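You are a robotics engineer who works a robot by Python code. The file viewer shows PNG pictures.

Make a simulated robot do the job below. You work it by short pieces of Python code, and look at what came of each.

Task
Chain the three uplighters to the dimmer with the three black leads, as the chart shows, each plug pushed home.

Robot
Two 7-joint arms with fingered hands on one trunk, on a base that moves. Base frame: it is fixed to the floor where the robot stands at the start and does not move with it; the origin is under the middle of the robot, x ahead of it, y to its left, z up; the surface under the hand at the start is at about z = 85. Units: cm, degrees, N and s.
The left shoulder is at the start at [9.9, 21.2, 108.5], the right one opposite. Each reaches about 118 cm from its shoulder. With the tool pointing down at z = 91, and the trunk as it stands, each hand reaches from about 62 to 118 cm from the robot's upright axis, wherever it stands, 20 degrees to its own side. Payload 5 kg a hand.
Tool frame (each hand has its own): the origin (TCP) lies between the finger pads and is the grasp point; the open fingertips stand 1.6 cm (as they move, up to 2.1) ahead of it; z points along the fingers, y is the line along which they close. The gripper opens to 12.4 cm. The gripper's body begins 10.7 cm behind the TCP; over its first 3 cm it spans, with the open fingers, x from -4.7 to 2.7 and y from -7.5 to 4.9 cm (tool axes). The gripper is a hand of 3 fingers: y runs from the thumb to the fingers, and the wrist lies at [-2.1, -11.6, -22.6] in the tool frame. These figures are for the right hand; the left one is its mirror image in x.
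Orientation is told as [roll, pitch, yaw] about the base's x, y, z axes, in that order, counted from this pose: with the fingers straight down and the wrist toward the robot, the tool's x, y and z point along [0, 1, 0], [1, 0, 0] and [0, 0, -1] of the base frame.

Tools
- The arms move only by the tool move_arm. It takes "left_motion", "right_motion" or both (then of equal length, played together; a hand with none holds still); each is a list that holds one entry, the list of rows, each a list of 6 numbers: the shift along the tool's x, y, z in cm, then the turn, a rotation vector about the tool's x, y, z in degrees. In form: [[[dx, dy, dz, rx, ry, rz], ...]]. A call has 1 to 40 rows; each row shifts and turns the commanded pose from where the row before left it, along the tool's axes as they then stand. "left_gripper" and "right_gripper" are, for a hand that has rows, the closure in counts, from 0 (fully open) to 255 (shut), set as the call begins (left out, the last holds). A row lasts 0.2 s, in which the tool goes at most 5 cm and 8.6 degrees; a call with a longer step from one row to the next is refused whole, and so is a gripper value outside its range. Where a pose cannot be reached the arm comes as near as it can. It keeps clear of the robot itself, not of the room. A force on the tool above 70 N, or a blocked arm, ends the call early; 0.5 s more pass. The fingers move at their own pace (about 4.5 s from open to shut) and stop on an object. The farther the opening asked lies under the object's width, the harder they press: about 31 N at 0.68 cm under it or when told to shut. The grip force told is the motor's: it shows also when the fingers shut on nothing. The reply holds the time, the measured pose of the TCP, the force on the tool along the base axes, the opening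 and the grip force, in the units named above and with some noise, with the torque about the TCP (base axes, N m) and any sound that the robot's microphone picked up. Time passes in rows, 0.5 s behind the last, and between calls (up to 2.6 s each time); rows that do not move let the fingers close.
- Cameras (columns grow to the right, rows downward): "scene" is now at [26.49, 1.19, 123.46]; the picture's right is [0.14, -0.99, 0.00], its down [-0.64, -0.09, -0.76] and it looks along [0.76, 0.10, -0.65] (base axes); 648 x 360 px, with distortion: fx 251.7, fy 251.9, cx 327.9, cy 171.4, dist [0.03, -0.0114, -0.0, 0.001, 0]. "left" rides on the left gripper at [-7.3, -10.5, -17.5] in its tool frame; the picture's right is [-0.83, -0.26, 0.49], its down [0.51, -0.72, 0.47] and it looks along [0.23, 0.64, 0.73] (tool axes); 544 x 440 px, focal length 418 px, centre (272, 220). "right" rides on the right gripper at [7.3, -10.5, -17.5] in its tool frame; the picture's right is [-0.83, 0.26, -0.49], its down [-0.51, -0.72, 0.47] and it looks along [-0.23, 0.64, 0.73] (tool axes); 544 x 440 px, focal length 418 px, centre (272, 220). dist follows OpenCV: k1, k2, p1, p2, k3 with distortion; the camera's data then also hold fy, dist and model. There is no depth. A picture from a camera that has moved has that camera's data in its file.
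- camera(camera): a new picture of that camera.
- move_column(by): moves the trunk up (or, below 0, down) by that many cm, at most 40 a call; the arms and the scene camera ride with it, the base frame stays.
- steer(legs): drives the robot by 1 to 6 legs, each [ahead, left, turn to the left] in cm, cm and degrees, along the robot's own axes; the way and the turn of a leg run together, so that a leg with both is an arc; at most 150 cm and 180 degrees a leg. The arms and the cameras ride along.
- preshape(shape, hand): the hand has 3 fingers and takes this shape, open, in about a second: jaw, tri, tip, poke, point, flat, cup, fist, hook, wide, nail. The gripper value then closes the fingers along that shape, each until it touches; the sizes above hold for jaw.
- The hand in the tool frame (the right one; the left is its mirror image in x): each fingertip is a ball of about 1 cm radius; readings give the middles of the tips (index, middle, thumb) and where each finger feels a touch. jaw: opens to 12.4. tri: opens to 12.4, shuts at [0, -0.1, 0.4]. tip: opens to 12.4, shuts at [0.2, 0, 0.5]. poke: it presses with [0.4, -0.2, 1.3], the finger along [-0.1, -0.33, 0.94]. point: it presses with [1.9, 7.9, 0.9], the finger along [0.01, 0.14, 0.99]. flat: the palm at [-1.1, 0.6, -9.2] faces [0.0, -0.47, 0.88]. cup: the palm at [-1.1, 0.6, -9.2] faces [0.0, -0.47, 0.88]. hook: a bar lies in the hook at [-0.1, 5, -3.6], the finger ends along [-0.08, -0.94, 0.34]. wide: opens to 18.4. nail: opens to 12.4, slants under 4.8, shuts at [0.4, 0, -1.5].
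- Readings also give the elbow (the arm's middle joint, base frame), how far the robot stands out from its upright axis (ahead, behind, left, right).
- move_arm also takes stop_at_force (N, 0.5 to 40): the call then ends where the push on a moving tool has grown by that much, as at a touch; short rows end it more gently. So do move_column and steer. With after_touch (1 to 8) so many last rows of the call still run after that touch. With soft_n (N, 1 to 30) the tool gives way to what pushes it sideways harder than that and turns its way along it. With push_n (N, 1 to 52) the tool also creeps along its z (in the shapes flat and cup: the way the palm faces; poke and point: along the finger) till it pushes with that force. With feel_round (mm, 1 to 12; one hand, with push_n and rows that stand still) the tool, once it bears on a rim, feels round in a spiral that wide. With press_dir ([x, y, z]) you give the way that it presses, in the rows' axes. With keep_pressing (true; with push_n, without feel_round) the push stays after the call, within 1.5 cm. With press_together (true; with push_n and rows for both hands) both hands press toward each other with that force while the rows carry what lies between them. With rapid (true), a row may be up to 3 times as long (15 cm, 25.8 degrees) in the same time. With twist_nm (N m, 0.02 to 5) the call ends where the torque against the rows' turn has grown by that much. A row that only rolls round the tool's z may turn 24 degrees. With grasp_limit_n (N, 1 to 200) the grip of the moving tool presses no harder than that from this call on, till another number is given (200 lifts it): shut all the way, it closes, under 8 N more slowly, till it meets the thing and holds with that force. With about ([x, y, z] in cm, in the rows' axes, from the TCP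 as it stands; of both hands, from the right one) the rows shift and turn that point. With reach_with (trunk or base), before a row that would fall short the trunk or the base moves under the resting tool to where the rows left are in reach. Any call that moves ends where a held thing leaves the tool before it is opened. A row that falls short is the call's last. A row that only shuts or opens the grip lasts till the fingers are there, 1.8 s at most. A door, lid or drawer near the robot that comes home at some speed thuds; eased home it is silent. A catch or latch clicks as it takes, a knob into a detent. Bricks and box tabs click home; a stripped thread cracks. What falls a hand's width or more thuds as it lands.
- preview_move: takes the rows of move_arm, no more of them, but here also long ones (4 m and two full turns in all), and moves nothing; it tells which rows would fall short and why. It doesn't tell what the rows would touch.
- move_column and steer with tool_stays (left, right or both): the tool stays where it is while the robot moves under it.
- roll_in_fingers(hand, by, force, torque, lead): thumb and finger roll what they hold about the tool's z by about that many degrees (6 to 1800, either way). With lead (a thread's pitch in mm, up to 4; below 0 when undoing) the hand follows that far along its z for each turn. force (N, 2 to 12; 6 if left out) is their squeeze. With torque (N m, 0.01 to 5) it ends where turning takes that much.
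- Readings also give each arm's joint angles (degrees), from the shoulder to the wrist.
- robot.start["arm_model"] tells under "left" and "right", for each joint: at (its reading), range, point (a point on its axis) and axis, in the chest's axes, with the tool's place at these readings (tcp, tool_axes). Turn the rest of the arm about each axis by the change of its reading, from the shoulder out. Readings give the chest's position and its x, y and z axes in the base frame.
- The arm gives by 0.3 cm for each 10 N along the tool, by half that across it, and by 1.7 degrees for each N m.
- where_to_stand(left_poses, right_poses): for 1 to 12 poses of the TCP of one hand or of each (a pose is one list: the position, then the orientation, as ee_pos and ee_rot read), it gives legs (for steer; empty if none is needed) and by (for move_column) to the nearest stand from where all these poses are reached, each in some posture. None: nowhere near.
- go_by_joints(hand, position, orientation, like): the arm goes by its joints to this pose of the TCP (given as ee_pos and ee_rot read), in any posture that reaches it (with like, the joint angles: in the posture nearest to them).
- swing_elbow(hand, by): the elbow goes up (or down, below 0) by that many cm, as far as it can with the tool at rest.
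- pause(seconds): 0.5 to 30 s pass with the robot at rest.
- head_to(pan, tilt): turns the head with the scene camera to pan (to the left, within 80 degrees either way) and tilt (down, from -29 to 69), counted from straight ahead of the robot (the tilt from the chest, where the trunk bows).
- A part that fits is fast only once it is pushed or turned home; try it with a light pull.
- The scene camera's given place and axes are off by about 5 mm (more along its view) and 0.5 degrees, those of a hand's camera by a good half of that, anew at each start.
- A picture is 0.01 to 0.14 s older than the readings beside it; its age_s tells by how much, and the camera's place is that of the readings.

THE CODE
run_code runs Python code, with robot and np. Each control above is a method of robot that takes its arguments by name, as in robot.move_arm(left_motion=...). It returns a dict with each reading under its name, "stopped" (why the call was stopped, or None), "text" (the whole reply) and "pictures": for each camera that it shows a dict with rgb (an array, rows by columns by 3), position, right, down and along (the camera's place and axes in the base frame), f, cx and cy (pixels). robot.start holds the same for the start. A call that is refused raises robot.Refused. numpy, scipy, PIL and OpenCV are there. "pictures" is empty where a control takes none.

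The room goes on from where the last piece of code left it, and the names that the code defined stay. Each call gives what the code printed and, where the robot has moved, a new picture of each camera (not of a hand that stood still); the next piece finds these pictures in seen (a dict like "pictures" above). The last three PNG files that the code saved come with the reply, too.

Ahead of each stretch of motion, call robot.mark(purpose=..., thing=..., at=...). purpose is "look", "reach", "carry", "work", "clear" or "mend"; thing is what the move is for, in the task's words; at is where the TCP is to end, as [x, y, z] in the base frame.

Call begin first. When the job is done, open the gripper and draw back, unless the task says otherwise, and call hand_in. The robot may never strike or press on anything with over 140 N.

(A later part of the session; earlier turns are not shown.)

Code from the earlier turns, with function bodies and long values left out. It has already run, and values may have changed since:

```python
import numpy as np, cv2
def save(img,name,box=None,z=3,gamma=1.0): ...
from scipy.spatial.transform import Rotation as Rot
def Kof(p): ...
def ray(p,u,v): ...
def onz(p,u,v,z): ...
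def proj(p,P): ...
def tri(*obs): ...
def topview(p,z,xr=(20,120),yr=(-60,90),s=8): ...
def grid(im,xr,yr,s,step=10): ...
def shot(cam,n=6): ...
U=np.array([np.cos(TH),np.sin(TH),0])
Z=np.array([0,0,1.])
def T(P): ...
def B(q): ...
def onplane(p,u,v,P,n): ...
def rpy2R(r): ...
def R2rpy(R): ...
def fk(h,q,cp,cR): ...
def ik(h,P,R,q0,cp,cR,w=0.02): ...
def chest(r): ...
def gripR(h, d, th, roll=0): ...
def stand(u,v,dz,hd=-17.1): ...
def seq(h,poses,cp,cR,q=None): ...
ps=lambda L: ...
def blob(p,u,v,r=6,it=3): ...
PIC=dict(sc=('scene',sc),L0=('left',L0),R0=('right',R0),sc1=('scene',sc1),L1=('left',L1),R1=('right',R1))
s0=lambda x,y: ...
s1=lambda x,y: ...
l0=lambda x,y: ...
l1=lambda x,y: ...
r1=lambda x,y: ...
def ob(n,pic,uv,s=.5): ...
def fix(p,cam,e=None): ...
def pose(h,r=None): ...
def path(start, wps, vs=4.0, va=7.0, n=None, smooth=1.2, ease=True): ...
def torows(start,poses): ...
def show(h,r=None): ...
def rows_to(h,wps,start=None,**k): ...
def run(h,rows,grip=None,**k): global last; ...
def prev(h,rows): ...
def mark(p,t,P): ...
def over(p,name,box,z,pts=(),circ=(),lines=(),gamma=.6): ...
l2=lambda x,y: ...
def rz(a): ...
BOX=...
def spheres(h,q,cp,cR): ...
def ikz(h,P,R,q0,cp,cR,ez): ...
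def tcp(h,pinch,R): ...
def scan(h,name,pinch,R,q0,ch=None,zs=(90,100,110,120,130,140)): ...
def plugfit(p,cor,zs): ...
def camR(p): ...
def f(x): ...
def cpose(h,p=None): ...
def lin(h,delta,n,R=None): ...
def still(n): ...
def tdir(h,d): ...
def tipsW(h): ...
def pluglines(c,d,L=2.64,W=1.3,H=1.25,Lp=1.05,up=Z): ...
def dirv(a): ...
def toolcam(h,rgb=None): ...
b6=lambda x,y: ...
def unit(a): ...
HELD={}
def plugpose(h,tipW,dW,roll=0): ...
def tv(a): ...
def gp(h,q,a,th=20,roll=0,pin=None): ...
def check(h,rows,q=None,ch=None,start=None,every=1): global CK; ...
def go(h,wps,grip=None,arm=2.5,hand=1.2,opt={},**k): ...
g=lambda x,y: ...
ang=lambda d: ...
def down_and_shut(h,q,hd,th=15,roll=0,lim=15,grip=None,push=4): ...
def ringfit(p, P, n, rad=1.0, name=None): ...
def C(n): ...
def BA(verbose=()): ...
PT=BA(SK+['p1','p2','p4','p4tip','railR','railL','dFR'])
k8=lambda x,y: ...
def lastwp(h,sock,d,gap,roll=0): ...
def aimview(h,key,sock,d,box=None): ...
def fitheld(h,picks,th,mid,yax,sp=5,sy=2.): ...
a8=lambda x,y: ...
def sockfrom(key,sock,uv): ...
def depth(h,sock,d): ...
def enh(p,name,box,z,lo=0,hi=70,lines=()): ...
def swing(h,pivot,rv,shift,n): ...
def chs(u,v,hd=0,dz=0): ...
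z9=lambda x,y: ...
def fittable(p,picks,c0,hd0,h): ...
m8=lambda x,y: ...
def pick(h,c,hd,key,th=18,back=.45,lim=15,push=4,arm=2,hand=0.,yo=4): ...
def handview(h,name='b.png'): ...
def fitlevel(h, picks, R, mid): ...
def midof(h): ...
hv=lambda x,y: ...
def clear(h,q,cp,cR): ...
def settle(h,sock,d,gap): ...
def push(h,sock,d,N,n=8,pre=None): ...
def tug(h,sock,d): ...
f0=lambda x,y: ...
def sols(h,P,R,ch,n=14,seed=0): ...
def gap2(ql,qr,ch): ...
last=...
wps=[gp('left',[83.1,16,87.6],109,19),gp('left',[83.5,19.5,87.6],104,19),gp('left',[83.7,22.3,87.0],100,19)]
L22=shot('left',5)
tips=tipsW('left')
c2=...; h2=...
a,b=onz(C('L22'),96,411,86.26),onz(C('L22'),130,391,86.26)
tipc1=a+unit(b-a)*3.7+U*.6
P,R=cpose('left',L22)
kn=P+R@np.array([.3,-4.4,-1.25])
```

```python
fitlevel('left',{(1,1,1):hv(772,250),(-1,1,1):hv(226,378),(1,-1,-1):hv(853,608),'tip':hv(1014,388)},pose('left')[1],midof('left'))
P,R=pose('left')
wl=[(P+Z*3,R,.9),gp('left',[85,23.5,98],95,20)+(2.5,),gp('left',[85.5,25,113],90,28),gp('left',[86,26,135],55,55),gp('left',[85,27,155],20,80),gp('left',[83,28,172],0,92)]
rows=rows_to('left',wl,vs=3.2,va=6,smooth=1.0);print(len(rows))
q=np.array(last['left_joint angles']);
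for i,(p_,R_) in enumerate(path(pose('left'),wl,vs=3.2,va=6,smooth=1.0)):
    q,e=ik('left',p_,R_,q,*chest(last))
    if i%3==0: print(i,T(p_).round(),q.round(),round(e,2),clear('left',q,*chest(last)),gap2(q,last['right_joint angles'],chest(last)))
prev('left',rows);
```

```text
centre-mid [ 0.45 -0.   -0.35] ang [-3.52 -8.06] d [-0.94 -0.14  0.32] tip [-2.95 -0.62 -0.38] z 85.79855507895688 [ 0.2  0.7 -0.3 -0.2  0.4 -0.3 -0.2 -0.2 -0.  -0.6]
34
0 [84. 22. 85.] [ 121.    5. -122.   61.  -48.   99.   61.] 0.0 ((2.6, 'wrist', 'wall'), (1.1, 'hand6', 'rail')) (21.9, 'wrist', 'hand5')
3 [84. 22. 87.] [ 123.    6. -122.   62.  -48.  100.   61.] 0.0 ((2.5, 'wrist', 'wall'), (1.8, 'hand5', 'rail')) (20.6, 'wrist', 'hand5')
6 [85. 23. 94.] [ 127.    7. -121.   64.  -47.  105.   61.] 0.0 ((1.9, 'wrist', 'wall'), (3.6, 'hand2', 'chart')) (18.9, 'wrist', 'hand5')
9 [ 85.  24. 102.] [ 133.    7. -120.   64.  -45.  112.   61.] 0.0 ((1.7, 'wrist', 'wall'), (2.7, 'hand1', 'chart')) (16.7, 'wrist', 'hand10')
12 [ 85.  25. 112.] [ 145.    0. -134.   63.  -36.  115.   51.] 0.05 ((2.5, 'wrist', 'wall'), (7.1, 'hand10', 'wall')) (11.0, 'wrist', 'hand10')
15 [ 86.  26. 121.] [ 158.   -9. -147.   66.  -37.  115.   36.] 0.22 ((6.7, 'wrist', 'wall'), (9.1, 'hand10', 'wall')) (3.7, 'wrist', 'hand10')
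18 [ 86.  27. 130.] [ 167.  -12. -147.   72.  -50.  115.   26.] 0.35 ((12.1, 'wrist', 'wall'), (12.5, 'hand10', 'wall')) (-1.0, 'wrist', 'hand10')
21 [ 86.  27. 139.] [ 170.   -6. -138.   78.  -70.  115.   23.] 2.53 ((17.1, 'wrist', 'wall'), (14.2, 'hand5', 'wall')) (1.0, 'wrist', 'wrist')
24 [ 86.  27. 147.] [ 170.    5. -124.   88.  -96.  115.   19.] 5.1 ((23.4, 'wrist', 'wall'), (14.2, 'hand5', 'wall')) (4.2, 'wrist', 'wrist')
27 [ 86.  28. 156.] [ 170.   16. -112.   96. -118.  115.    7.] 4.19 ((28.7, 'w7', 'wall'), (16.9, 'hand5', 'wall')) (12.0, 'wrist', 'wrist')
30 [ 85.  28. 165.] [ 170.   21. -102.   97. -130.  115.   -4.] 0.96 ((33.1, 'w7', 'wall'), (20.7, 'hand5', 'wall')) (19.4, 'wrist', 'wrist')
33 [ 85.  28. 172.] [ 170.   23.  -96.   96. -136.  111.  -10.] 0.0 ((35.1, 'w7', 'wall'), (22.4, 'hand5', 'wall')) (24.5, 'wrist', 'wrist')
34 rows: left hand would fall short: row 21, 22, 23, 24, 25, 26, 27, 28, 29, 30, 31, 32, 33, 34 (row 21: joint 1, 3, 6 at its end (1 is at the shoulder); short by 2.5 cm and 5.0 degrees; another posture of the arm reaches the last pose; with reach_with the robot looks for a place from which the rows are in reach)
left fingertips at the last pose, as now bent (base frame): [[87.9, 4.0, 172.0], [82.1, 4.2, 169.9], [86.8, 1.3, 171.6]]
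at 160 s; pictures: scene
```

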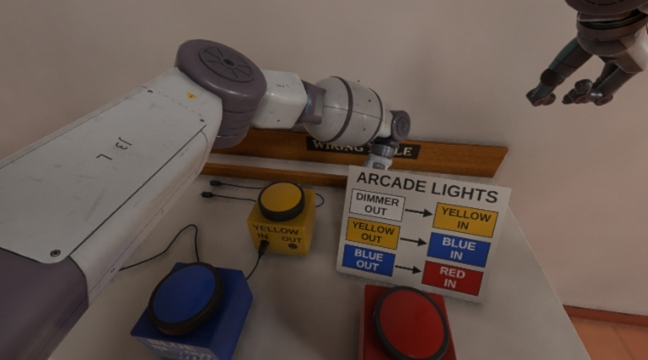

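```python
ch=chest(last)
w0=gp('left',[85.5,25,110],92,20,-8)
qa,e=ik('left',*w0,np.array(last['left_joint angles']),*ch)
wf=gp('left',[84,29,172],-35,85)
qb,e2=ikz('left',*wf,np.array([150,20,-80,90,-120,70,-10.]),*ch,140);print(qa.round(),e,qb.round(),e2)
wl=[(P+Z*3,R,.9),gp('left',[85,23.5,98],95,20)+(2.5,),w0]
for s in(.25,.5,.75,1):
    R_=fk('left',qa+(qb-qa)*s,*ch)[1];wl.append((w0[0]+(wf[0]-w0[0])*s+U*2*np.sin(np.pi*s),R_));print(s,T(R_@HELD['left']['d']))
rows=rows_to('left',wl,vs=3.2,va=6,smooth=1.0)
q=np.array(last['left_joint angles']);
for i,(p_,R_) in enumerate(path(pose('left'),wl,vs=3.2,va=6,smooth=1.0)):
    q,e=ik('left',p_,R_,q,*ch)
    if i%3==0: print(i,T(p_).round(),q.round(),round(e,2),clear('left',q,*ch),gap2(q,last['right_joint angles'],ch))
prev('left',rows);
```

```text
[ 139.   11. -118.   71.  -48.  108.   62.] 0.017082895945148488 [ 138.   30.  -48.  102. -144.   97.  -45.] 2.1103291113081525e-11
0.25 [ 0.67  0.74 -0.05]
0.5 [0.93 0.27 0.25]
0.75 [ 0.72 -0.11  0.69]
1 [ 0.25 -0.35  0.9 ]
0 [84. 22. 85.] [ 121.    5. -122.   61.  -48.   99.   61.] 0.0 ((2.6, 'wrist', 'wall'), (1.1, 'hand6', 'rail')) (21.9, 'wrist', 'hand5')
3 [84. 22. 87.] [ 123.    6. -122.   62.  -48.  100.   61.] 0.0 ((2.5, 'wrist', 'wall'), (1.8, 'hand5', 'rail')) (20.6, 'wrist', 'hand5')
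6 [84. 23. 94.] [ 127.    7. -121.   64.  -47.  104.   61.] 0.0 ((2.0, 'wrist', 'wall'), (3.7, 'hand2', 'chart')) (18.9, 'wrist', 'hand5')
9 [ 85.  24. 102.] [ 134.    9. -119.   68.  -47.  107.   61.] 0.0 ((2.8, 'wrist', 'wall'), (2.1, 'hand1', 'chart')) (16.2, 'wrist', 'hand10')
12 [ 86.  25. 110.] [ 141.   12. -117.   73.  -50.  107.   58.] 0.0 ((5.4, 'wrist', 'wall'), (7.0, 'hand0', 'chart')) (10.7, 'wrist', 'hand10')
15 [ 86.  26. 117.] [ 147.   16. -113.   80.  -56.  106.   46.] 0.0 ((9.6, 'wrist', 'wall'), (11.5, 'hand10', 'wall')) (9.8, 'wrist', 'hand10')
18 [ 87.  26. 124.] [ 152.   21. -108.   85.  -62.  104.   33.] 0.0 ((13.9, 'wrist', 'wall'), (13.2, 'hand10', 'wall')) (14.2, 'wrist', 'hand10')
21 [ 87.  26. 131.] [ 157.   25. -105.   90.  -69.  101.   21.] 0.0 ((19.0, 'wrist', 'wall'), (15.9, 'hand5', 'wall')) (18.2, 'wrist', 'wrist')
24 [ 87.  27. 138.] [ 160.   30. -101.   94.  -75.   97.    8.] 0.01 ((23.8, 'wrist', 'wall'), (17.2, 'hand5', 'wall')) (22.1, 'hand5', 'hand10')
27 [ 87.  27. 146.] [164.  33. -99.  97. -84.  92.  -2.] 0.0 ((28.7, 'w7', 'wall'), (18.1, 'hand0', 'wall')) (24.6, 'hand5', 'hand10')
30 [ 87.  27. 153.] [167.  37. -97. 100. -92.  85. -12.] 0.0 ((31.6, 'w7', 'wall'), (17.5, 'hand0', 'wall')) (28.4, 'hand5', 'hand10')
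33 [ 86.  28. 161.] [ 170.   38.  -96.  102. -103.   80.  -18.] 0.0 ((34.1, 'w7', 'wall'), (17.8, 'hand0', 'wall')) (31.8, 'hand5', 'wrist')
36 [ 86.  28. 169.] [ 170.   39.  -93.  102. -117.   77.  -23.] 0.0 ((35.7, 'w7', 'wall'), (18.6, 'hand0', 'wall')) (35.7, 'hand5', 'wrist')
39 rows: every row is in reach
left fingertips at the last pose, as now bent (base frame): [[89.8, 4.0, 172.0], [85.0, 7.7, 170.6], [87.3, 2.5, 171.7]]
at 160 s; pictures: scene
```

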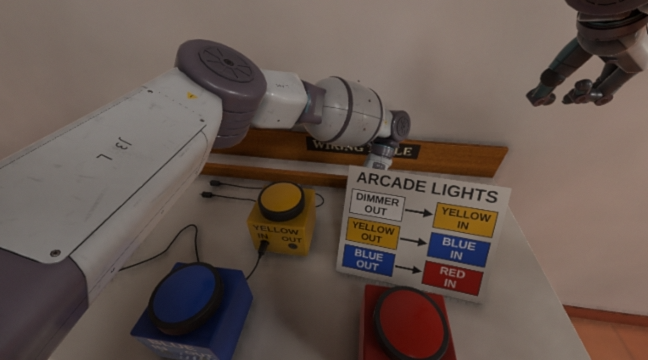

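```python
mark('carry','second black lead, out from behind the chart',wf[0])
run('left',rows)
p=handview('left')
sc23=shot('scene');PIC['sc23']=('scene',sc23)
over(C('sc23'),'a.png',(220,0,480,300),4)
```

```text
t 168.5 stop None | T [ 84.98  28.54 171.39] rot [-85.1, -0.2, 38.2] F [-0.16 -0.15 -0.3 ] w 0.67 g 9.9 
 tips [[-0.58, 1.07, -1.37], [1.21, -0.31, -7.17], [-0.39, -1.77, -1.67]] q [154.2, 38.1, -71.5, 102.8, -131.0, 86.1, -32.6] elbow [ 51.45  68.45 147.4 ]
  > left_touch: [[-0.44, 0.32, -1.31], -, [-0.44, -0.9, -1.4]]
  > left joints allow a turn about the tool's z of: [140.0, -240.0]
at 169 s; pictures: scene, left, b.png, a.png
```

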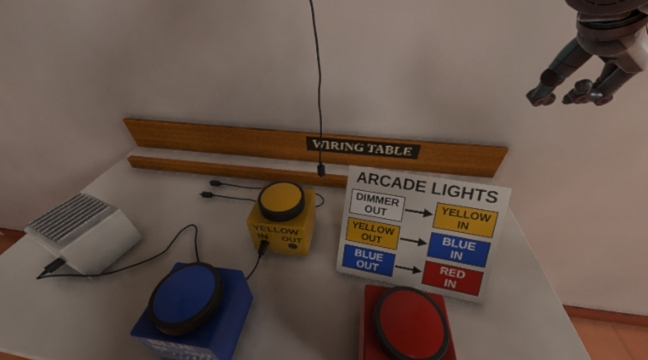

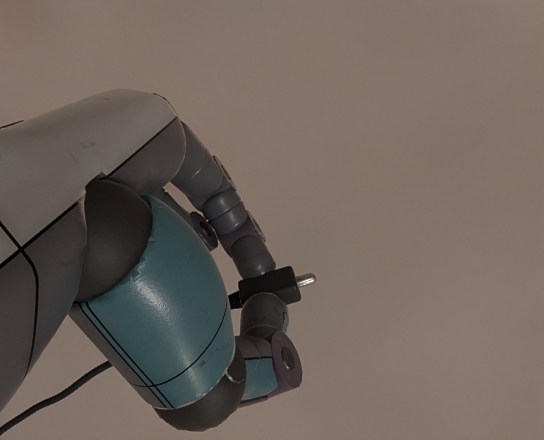

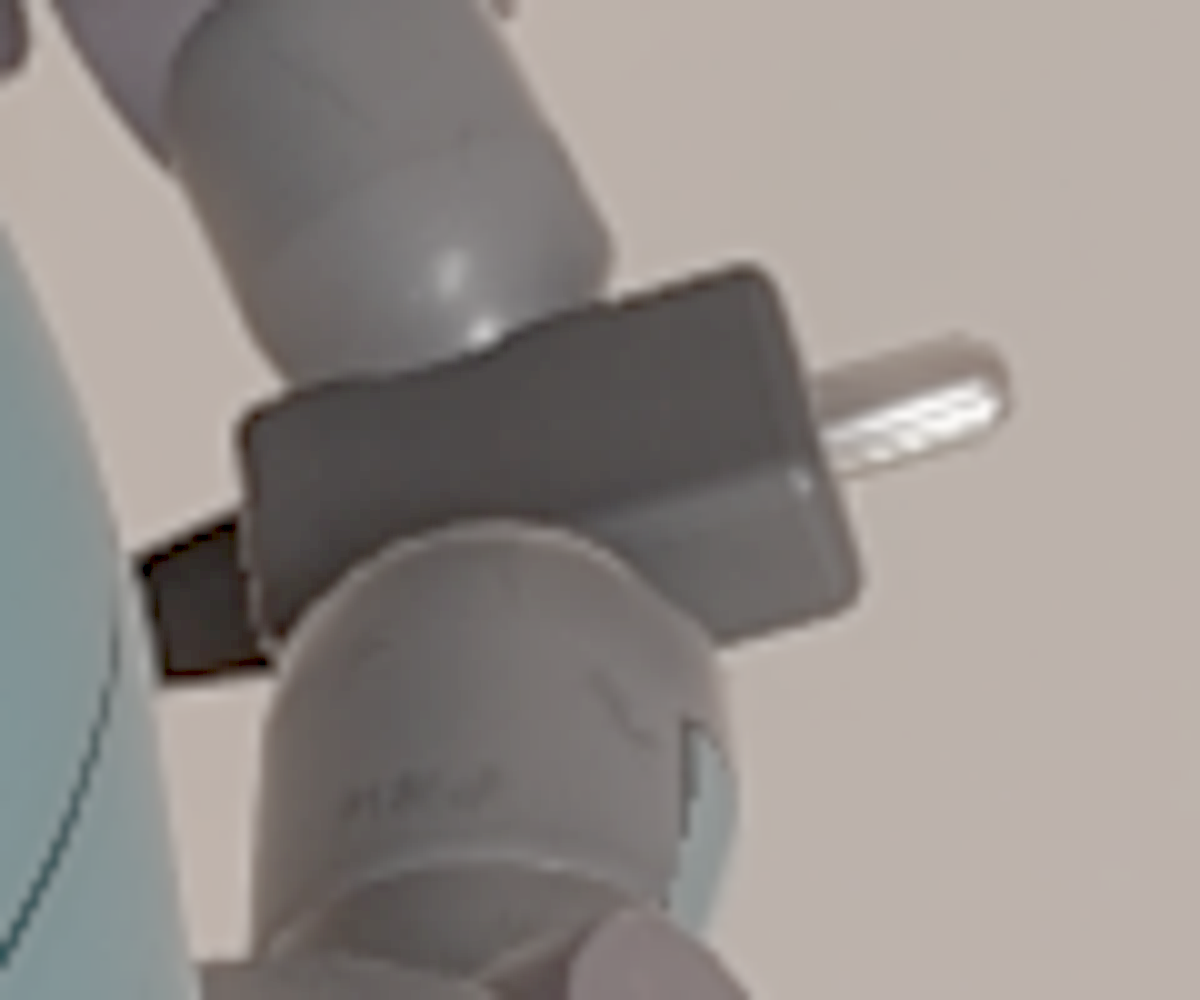

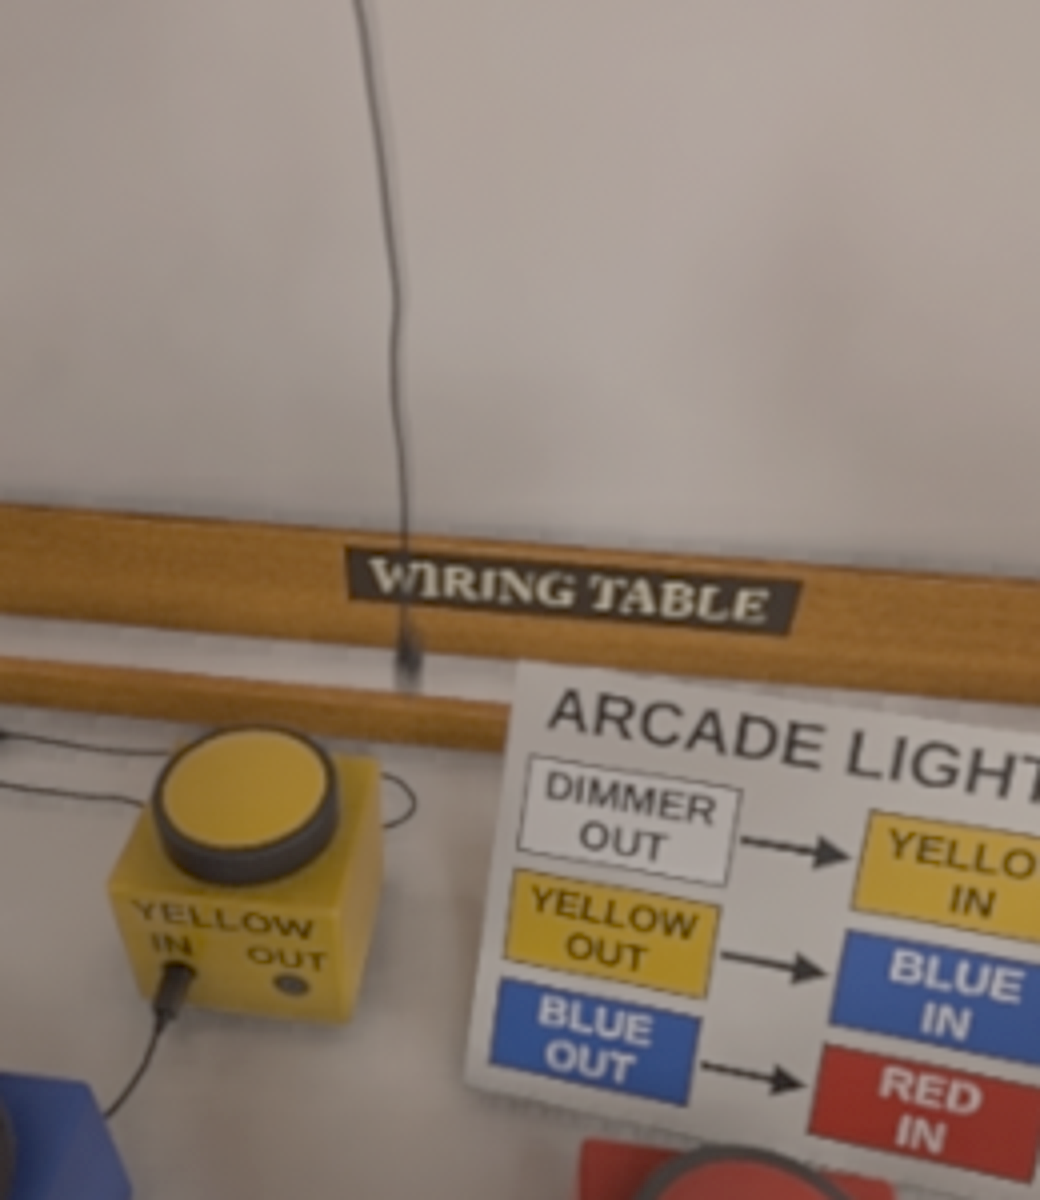

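```python
print('c1',T(onplane(C('sc23'),321,170,B([84,0,0]),U)))
for st in[(-26,28),(-28,34)]:
    print(st);c_=chs(*st)
    scan('right','pick',B([57,28.5,86]),gripR('right',tv(-4),18),[120,20,-105,80,-112,105,-15],ch=c_,zs=(112,120,128))
    scan('right','Rin',PT['Rin']-U*2+Z*.3,gripR('right',tv(-7),18),[120,20,-105,80,-112,105,-15],ch=c_,zs=(112,120,128))
    scan('left','Bout',PT['Bout']-U*2+Z*.3,gripR('left',tv(7),18),[120,20,-105,80,-112,105,-15],ch=c_,zs=(112,120,128))
```

```text
c1 [84.   31.01 97.93]
(-26, 28)
pick
   [ 28.   2. 112.] [ 105.    9.  -92.   74. -130.  112.  -18.] 0.0 ((0.2, 'wrist', 'bring'), (3.8, 'hand1', 'red'))
   [ 29.   4. 120.] [ 116.    7. -110.   74. -113.  101.  -12.] 0.0 ((0.5, 'wrist', 'bring'), (3.8, 'hand1', 'red'))
   [ 29.   8. 128.] [ 126.    1. -128.   74.  -96.   88.   -8.] 0.0 ((0.6, 'wrist', 'bring'), (3.8, 'hand1', 'red'))
Rin
   [ 24. -14. 118.] [ 111.   29. -100.  107. -118.  115.   -0.] 0.02 ((9.5, 'w7', 'red'), (1.2, 'hand0', 'red'))
   [ 25. -13. 120.] [ 115.   28. -105.  107. -115.  112.    1.] 0.0 ((9.5, 'w7', 'red'), (1.2, 'hand0', 'red'))
   [ 26. -10. 128.] [ 126.   24. -119.  107. -106.  101.    6.] 0.0 ((9.5, 'w7', 'red'), (1.2, 'hand0', 'red'))
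Bout
   [ 22.  73. 117.] [ 111.   34. -100.  110. -120.  115.   -2.] 0.02 ((9.4, 'w7', 'blue'), (1.1, 'hand0', 'blue'))
   [ 23.  72. 120.] [ 115.   33. -105.  110. -117.  112.   -0.] 0.0 ((9.5, 'w7', 'blue'), (1.1, 'hand0', 'blue'))
   [ 24.  70. 128.] [ 127.   29. -119.  110. -108.  101.    5.] 0.0 ((9.5, 'w7', 'blue'), (1.1, 'hand0', 'blue'))
(-28, 34)
pick
   [ 25.   4. 112.] [ 104.   15.  -91.   75. -132.  110.  -22.] 0.0 ((0.0, 'wrist', 'bring'), (3.8, 'hand1', 'red'))
   [ 26.   5. 120.] [ 116.   13. -109.   75. -115.  100.  -15.] 0.0 ((0.3, 'wrist', 'bring'), (3.8, 'hand1', 'red'))
   [ 27.  10. 128.] [ 126.    7. -128.   75.  -99.   87.  -11.] 0.0 ((0.5, 'wrist', 'bring'), (3.8, 'hand1', 'red'))
Rin
   [ 19. -12. 116.] [ 108.   36.  -96.  107. -124.  115.   -8.] 0.02 ((9.5, 'w7', 'red'), (1.2, 'hand0', 'red'))
   [ 20. -12. 120.] [ 115.   35. -104.  107. -119.  110.   -5.] 0.0 ((9.5, 'w7', 'red'), (1.2, 'hand0', 'red'))
   [ 22.  -9. 128.] [ 127.   30. -120.  107. -110.   99.    0.] 0.0 ((9.5, 'w7', 'red'), (1.2, 'hand0', 'red'))
Bout
   [ 23.  73. 118.] [ 111.   27. -100.  104. -118.  115.   -1.] 0.02 ((9.4, 'w7', 'blue'), (1.1, 'hand0', 'blue'))
   [ 24.  73. 120.] [ 115.   26. -105.  104. -114.  112.    1.] 0.0 ((9.5, 'w7', 'blue'), (1.1, 'hand0', 'blue'))
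   [ 25.  70. 128.] [ 126.   22. -119.  104. -105.  101.    5.] 0.0 ((9.5, 'w7', 'blue'), (1.1, 'hand0', 'blue'))
at 169 s; pictures: none, as the robot has not moved
```

```python
mark('carry','second black lead, free end to the open table',pose('left')[0]-U*23)
last=robot.steer(legs=[[-23,-1.5,0]]);show('left')
last=robot.steer(legs=[[-17,10,0]],tool_stays='left');show('left');print(T(np.r_[last['robot x, y, heading'][:2],0]));show('right')
sc24=shot('scene',2);PIC['sc24']=('scene',sc24)
over(C('sc24'),'a.png',(220,0,480,260),4)
```

```text
t 171.5 stop None | T [ 62.11  26.87 171.33] rot [-85.1, -0.1, 38.1] F [-0.07 -0.44 -0.1 ] w 0.68 g 8.8 
 tips [[-0.62, 1.23, -1.36], [1.21, -0.31, -7.17], [-0.39, -1.77, -1.67]] q [154.2, 38.1, -71.5, 102.8, -131.0, 86.1, -32.5] elbow [ 28.82  67.1  147.57]
  > left_touch: [[-0.54, 0.5, -1.28], -, [-0.4, -0.87, -1.52]]
t 176.7 stop None | T [ 62.18  26.88 171.38] rot [-85.0, -0.1, 38.1] F [ 0.21  0.69 -0.6 ] w 0.68 g 10.0 
 tips [[-0.62, 1.23, -1.36], [1.21, -0.31, -7.17], [-0.39, -1.77, -1.67]] q [149.8, 20.6, -76.6, 76.2, -139.0, 73.3, -35.0] elbow [ 18.57  63.73 148.42]
  > left_touch: [[-0.5, 0.54, -1.3], -, [-0.4, -0.99, -1.5]]
[-26.92  28.74   0.  ]
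t 176.7 stop None | T [ 42.94  -2.84 118.27] rot [17.8, 0.0, -95.1] F [ 0.27 -0.54 -0.3 ] w 2.23 g 0.0 
 tips [[0.49, 2.11, -1.48], [-1.25, -0.35, -5.63], [0.38, -2.14, -1.75]] q [139.4, 56.5, -95.3, 117.6, -111.8, 111.9, -44.0] elbow [  7.71 -30.41 133.47]
  > left_touch: [[-0.5, 0.54, -1.3], -, [-0.4, -0.99, -1.5]]
at 177 s; pictures: scene, right, left, a.png
```

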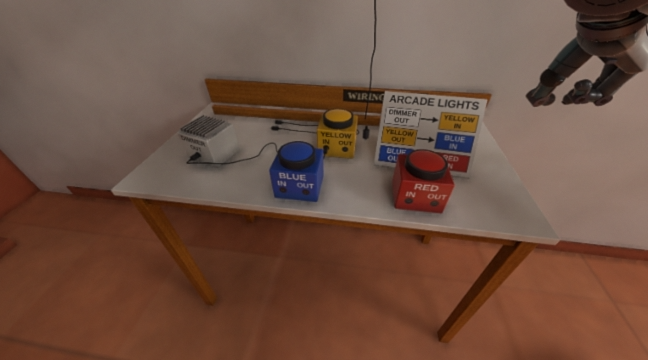

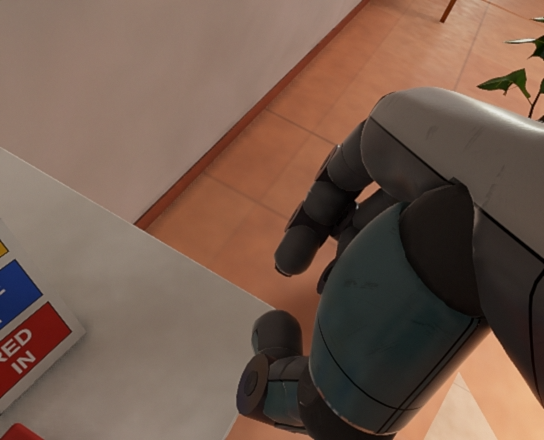

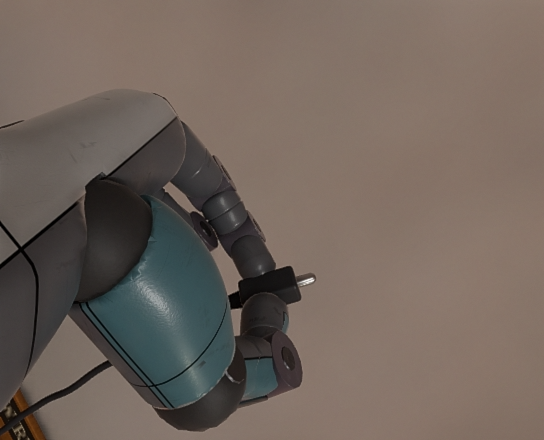

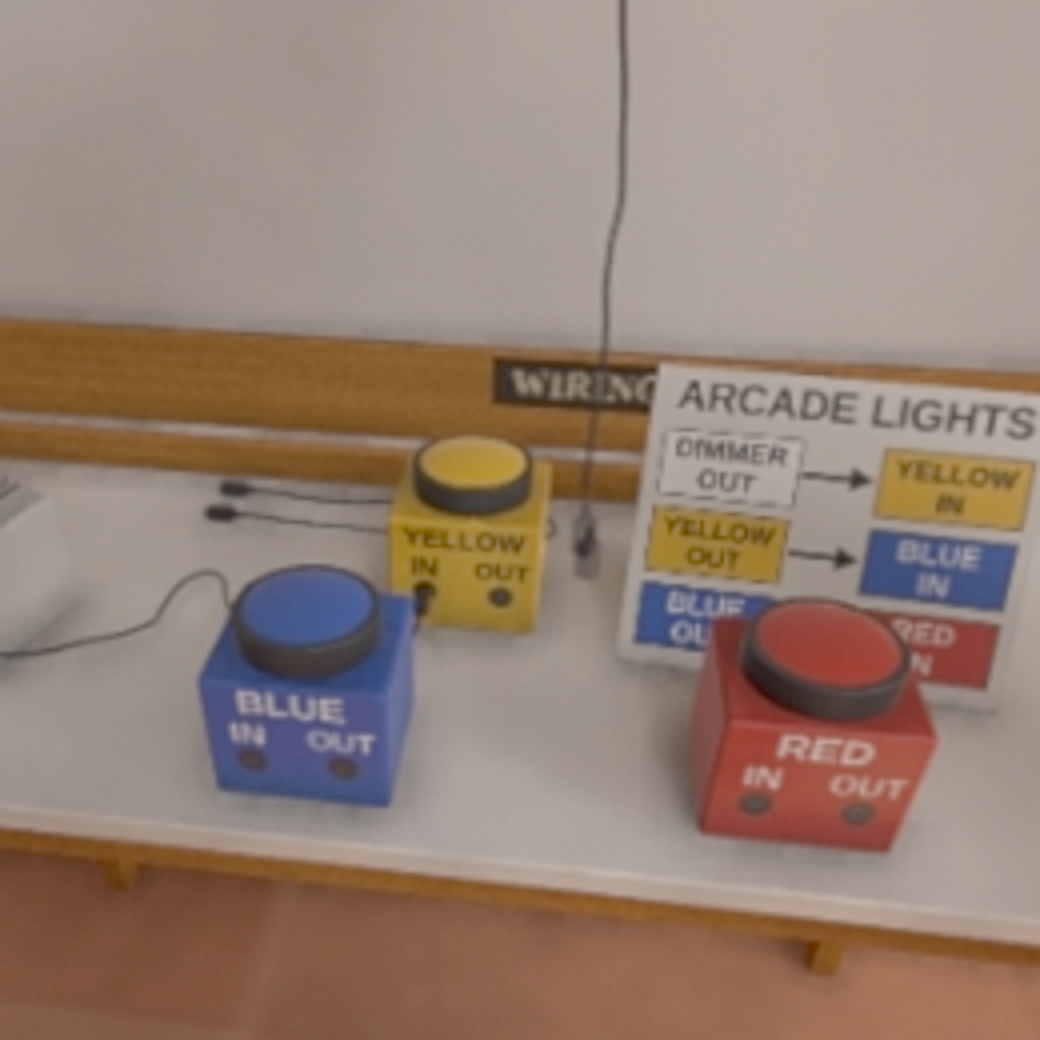

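```python
wl=[gp('left',[59,27,161],-30,82),gp('left',[51,26.5,156],-22,75),gp('left',[39,25.5,154],-12,68),gp('left',[35,25.5,144],-8,60)]
mark('carry','second black lead, free end to the open table',wl[-1][0])
go('left',wl,vs=2.6,va=5)
sc25=shot('scene',4);PIC['sc25']=('scene',sc25)
over(C('sc25'),'a.png',(260,60,460,240),6)
```

```text
check 20 (47.9, 'elbow', 'bring', 5) (42.3, 'hand0', 'wall', 0) err 0.02 [ 166.   17.  -97.  115. -102.  115.    6.] [ 12.  61. 158.]
t 181.6 stop None | T [ 36.31  25.48 142.92] rot [-60.2, 0.0, 64.7] F [ 0.35 -0.1  -0.2 ] w 0.59 g 9.6 
 tips [[-0.62, 1.23, -1.36], [1.21, -0.31, -7.17], [-0.56, -1.8, -1.62]] q [165.6, 17.3, -97.2, 115.2, -102.8, 115.1, 5.7] elbow [ 12.11  60.83 157.87]
  > left_touch: [[-0.42, 0.52, -1.29], -, [-0.55, -0.87, -1.53]]
  > left joints allow a turn about the tool's z of: [160.0, -190.0]
at 182 s; pictures: scene, left, a.png
```

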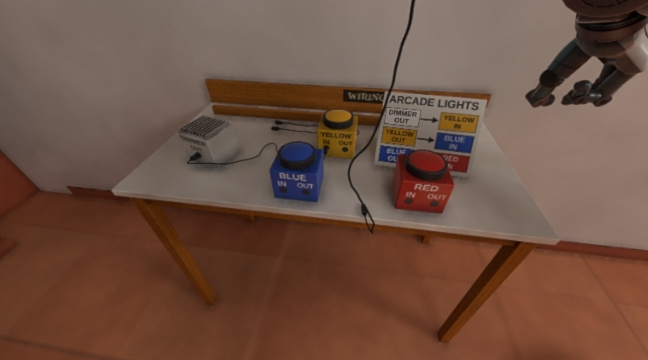

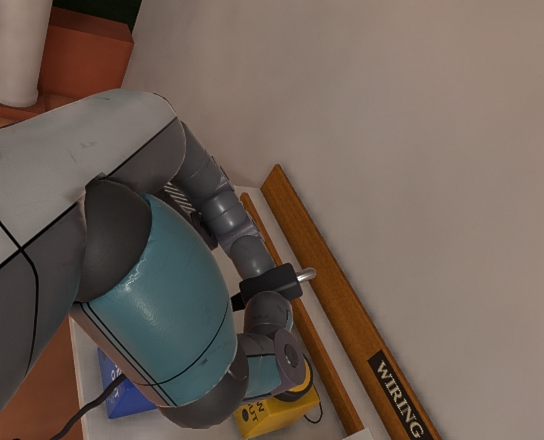

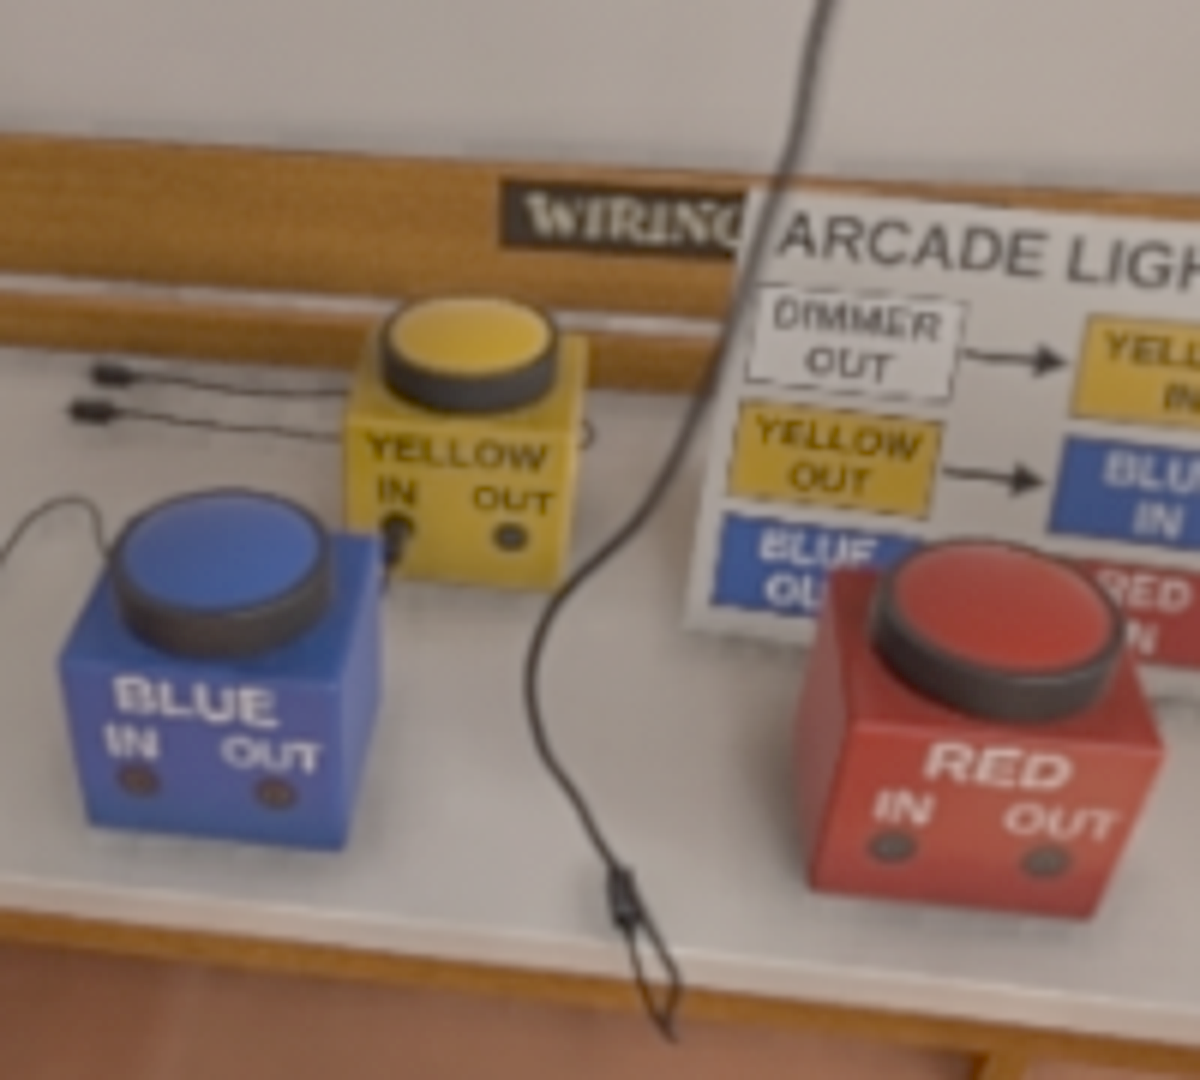

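```python
print(T(onz(C('sc25'),260+622/6,60+895/6,85.6)))
wl=[gp('left',[42,25.5,150],-12,68),gp('left',[46,26,159],-18,75),gp('left',[57,26.5,162.5],-25,80)+(2,),gp('left',[60,26.5,163],-27,80)+(1,),gp('left',[57.5,26.5,159.5],-25,79)+(1.2,),gp('left',[53,26.5,153],-20,74)+(2,),gp('left',[47,26.5,142],-15,62),gp('left',[41,27.5,130],-10,48)]
mark('mend','second black lead, free end to the open table',wl[-1][0])
go('left',wl,vs=3,va=6,smooth=.9)
sc25=shot('scene',4);PIC['sc25']=('scene',sc25)
over(C('sc25'),'a.png',(260,60,460,240),6)
p=handview('left')
```

```text
[43.77 27.37 85.6 ]
check 34 (41.7, 'w7', 'rring', 33) (31.9, 'hand5', 'rring', 33) err 0.0 [ 156.   19. -104.  116. -105.  108.    3.] [ 17.  62. 151.]
t 189.4 stop None | T [ 41.72  27.41 128.6 ] rot [-48.0, 0.2, 63.1] F [ 0.01  0.32 -0.5 ] w 0.64 g 9.3 
 tips [[-0.62, 1.23, -1.36], [1.21, -0.31, -7.17], [-0.48, -1.68, -1.62]] q [154.8, 19.2, -102.8, 115.9, -105.7, 109.5, 2.9] elbow [ 18.06  62.54 150.6 ]
  > left_touch: [[-0.62, 0.42, -1.44], -, [-0.44, -0.94, -1.59]]
  > left joints allow a turn about the tool's z of: [150.0, -200.0]
at 190 s; pictures: scene, left, a.png, b.png
```

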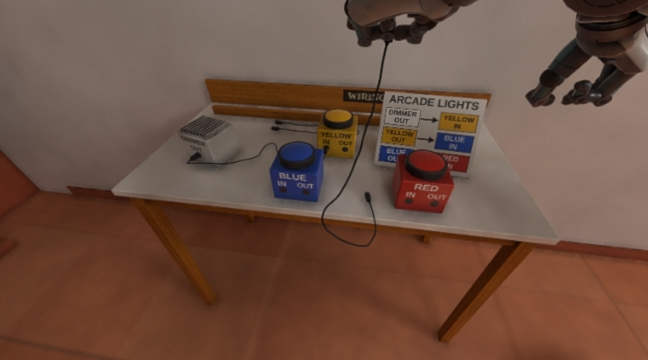

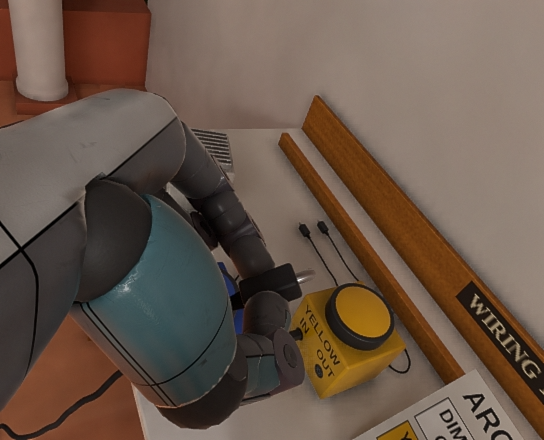

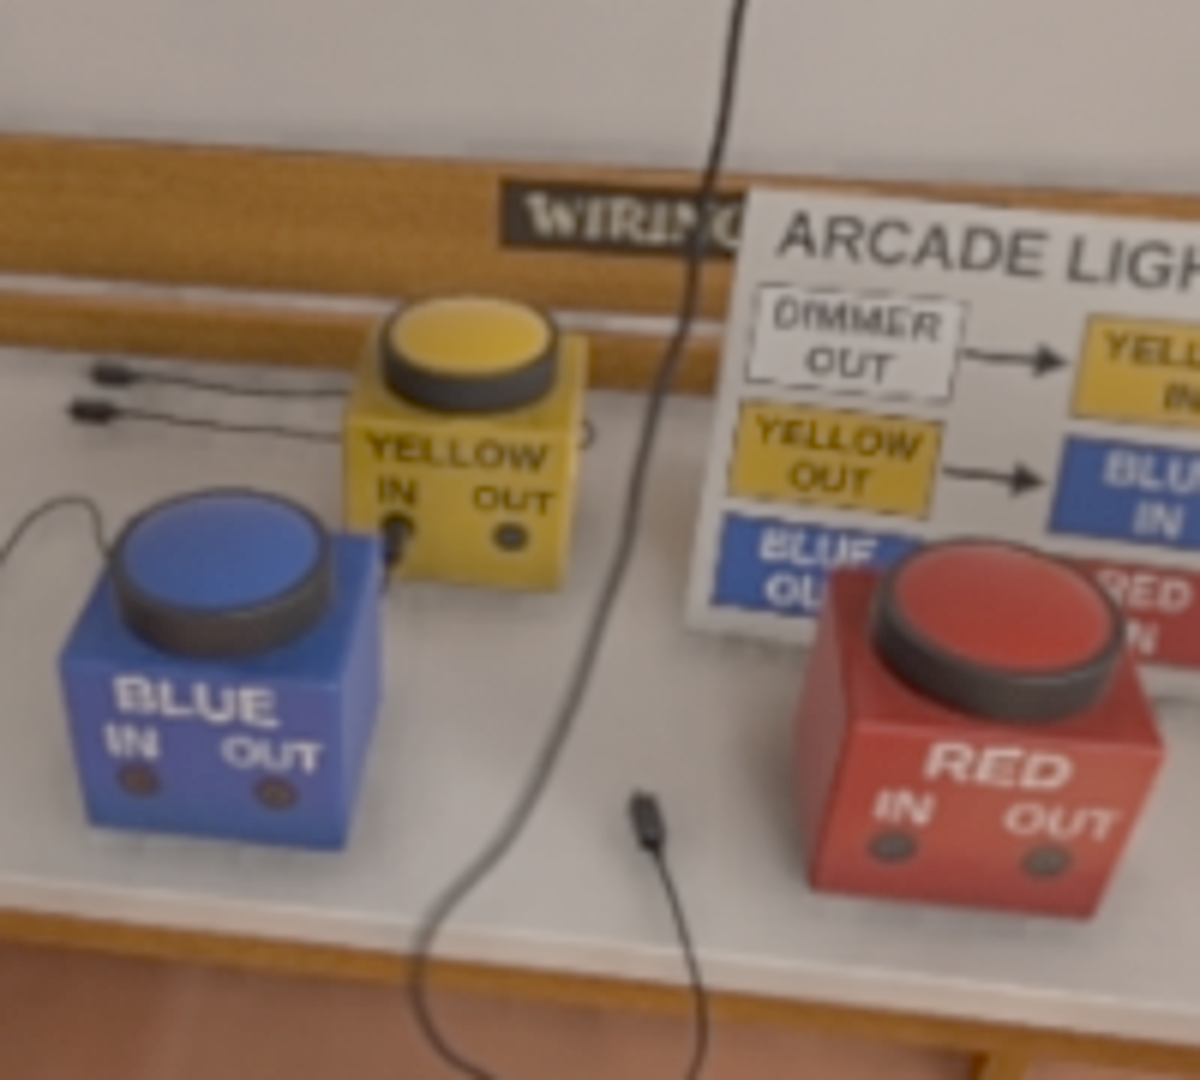

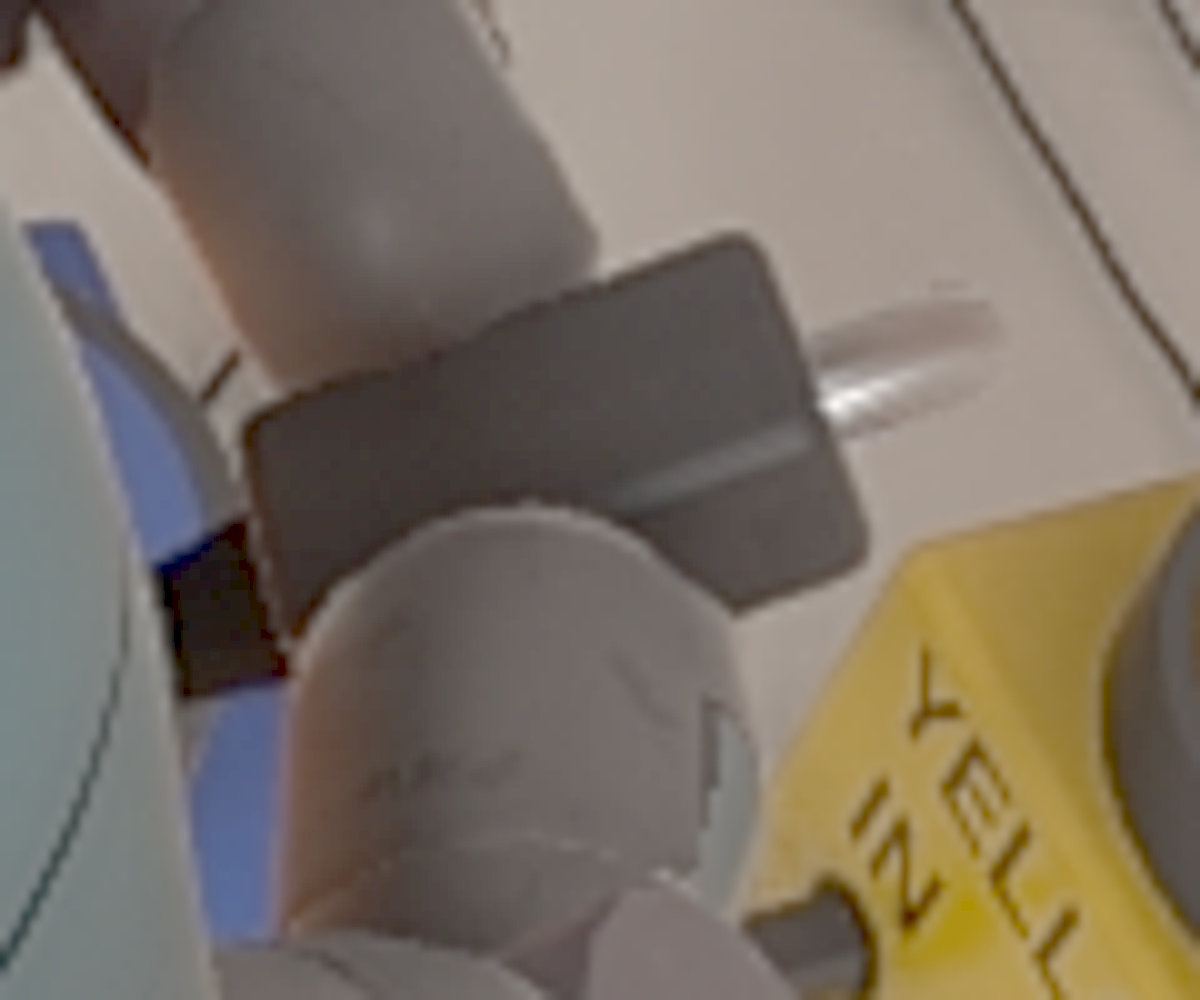

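```python
print(T(onz(C('sc25'),260+647/6,60+820/6,85.6)))
HELD['left']['d']=unit([-.95,-.03,.30]);HELD['left']['tip']=np.array([-3.03,-.33,-.45])
sk=PT['Bout'].copy()
wl=[gp('left',[41,33,115],-5,34),gp('left',[39,41,99],0,22),lastwp('left',sk,U,3.2)+(2,)]
mark('carry','second black lead, plug for blue OUT',wl[-1][0])
go('left',wl,vs=2.8,va=5,smooth=1.2)
aimview('left','L26',sk,U,box=(225,215,395,345))
p=handview('left','a.png')
sc26=shot('scene',4);PIC['sc26']=('scene',sc26)
over(C('sc26'),'c.png',(260,120,460,300),6)
```

```text
[48.78 26.34 85.6 ]
check 20 (12.7, 'w7', 'blue', 19) (4.6, 'hand0', 'blue', 15) err 0.0 [ 128.   29. -122.  116. -109.   99.    5.] [ 23.  71. 129.]
t 194.4 stop None | T [38.79 44.32 87.61] rot [-17.4, -0.4, 74.4] F [-0.9   0.56 -0.1 ] w 0.67 g 10.4 
 tips [[-0.62, 1.23, -1.36], [1.25, -0.31, -7.12], [-0.46, -1.73, -1.58]] q [132.7, 26.9, -126.8, 116.1, -106.8, 95.2, 6.3] elbow [ 23.52  69.18 132.17]
  > left_touch: [[-0.52, 0.45, -1.26], -, [-0.42, -0.9, -1.5]]
  > left joints allow a turn about the tool's z of: [90.0, -200.0]
tip-socket (along,left,up): cam [-3.25  0.46  0.11] read [-3.18  0.24 -0.01] dir [ 1. -0. -0.]
at 194 s; pictures: scene, left, b.png, a.png, c.png
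```

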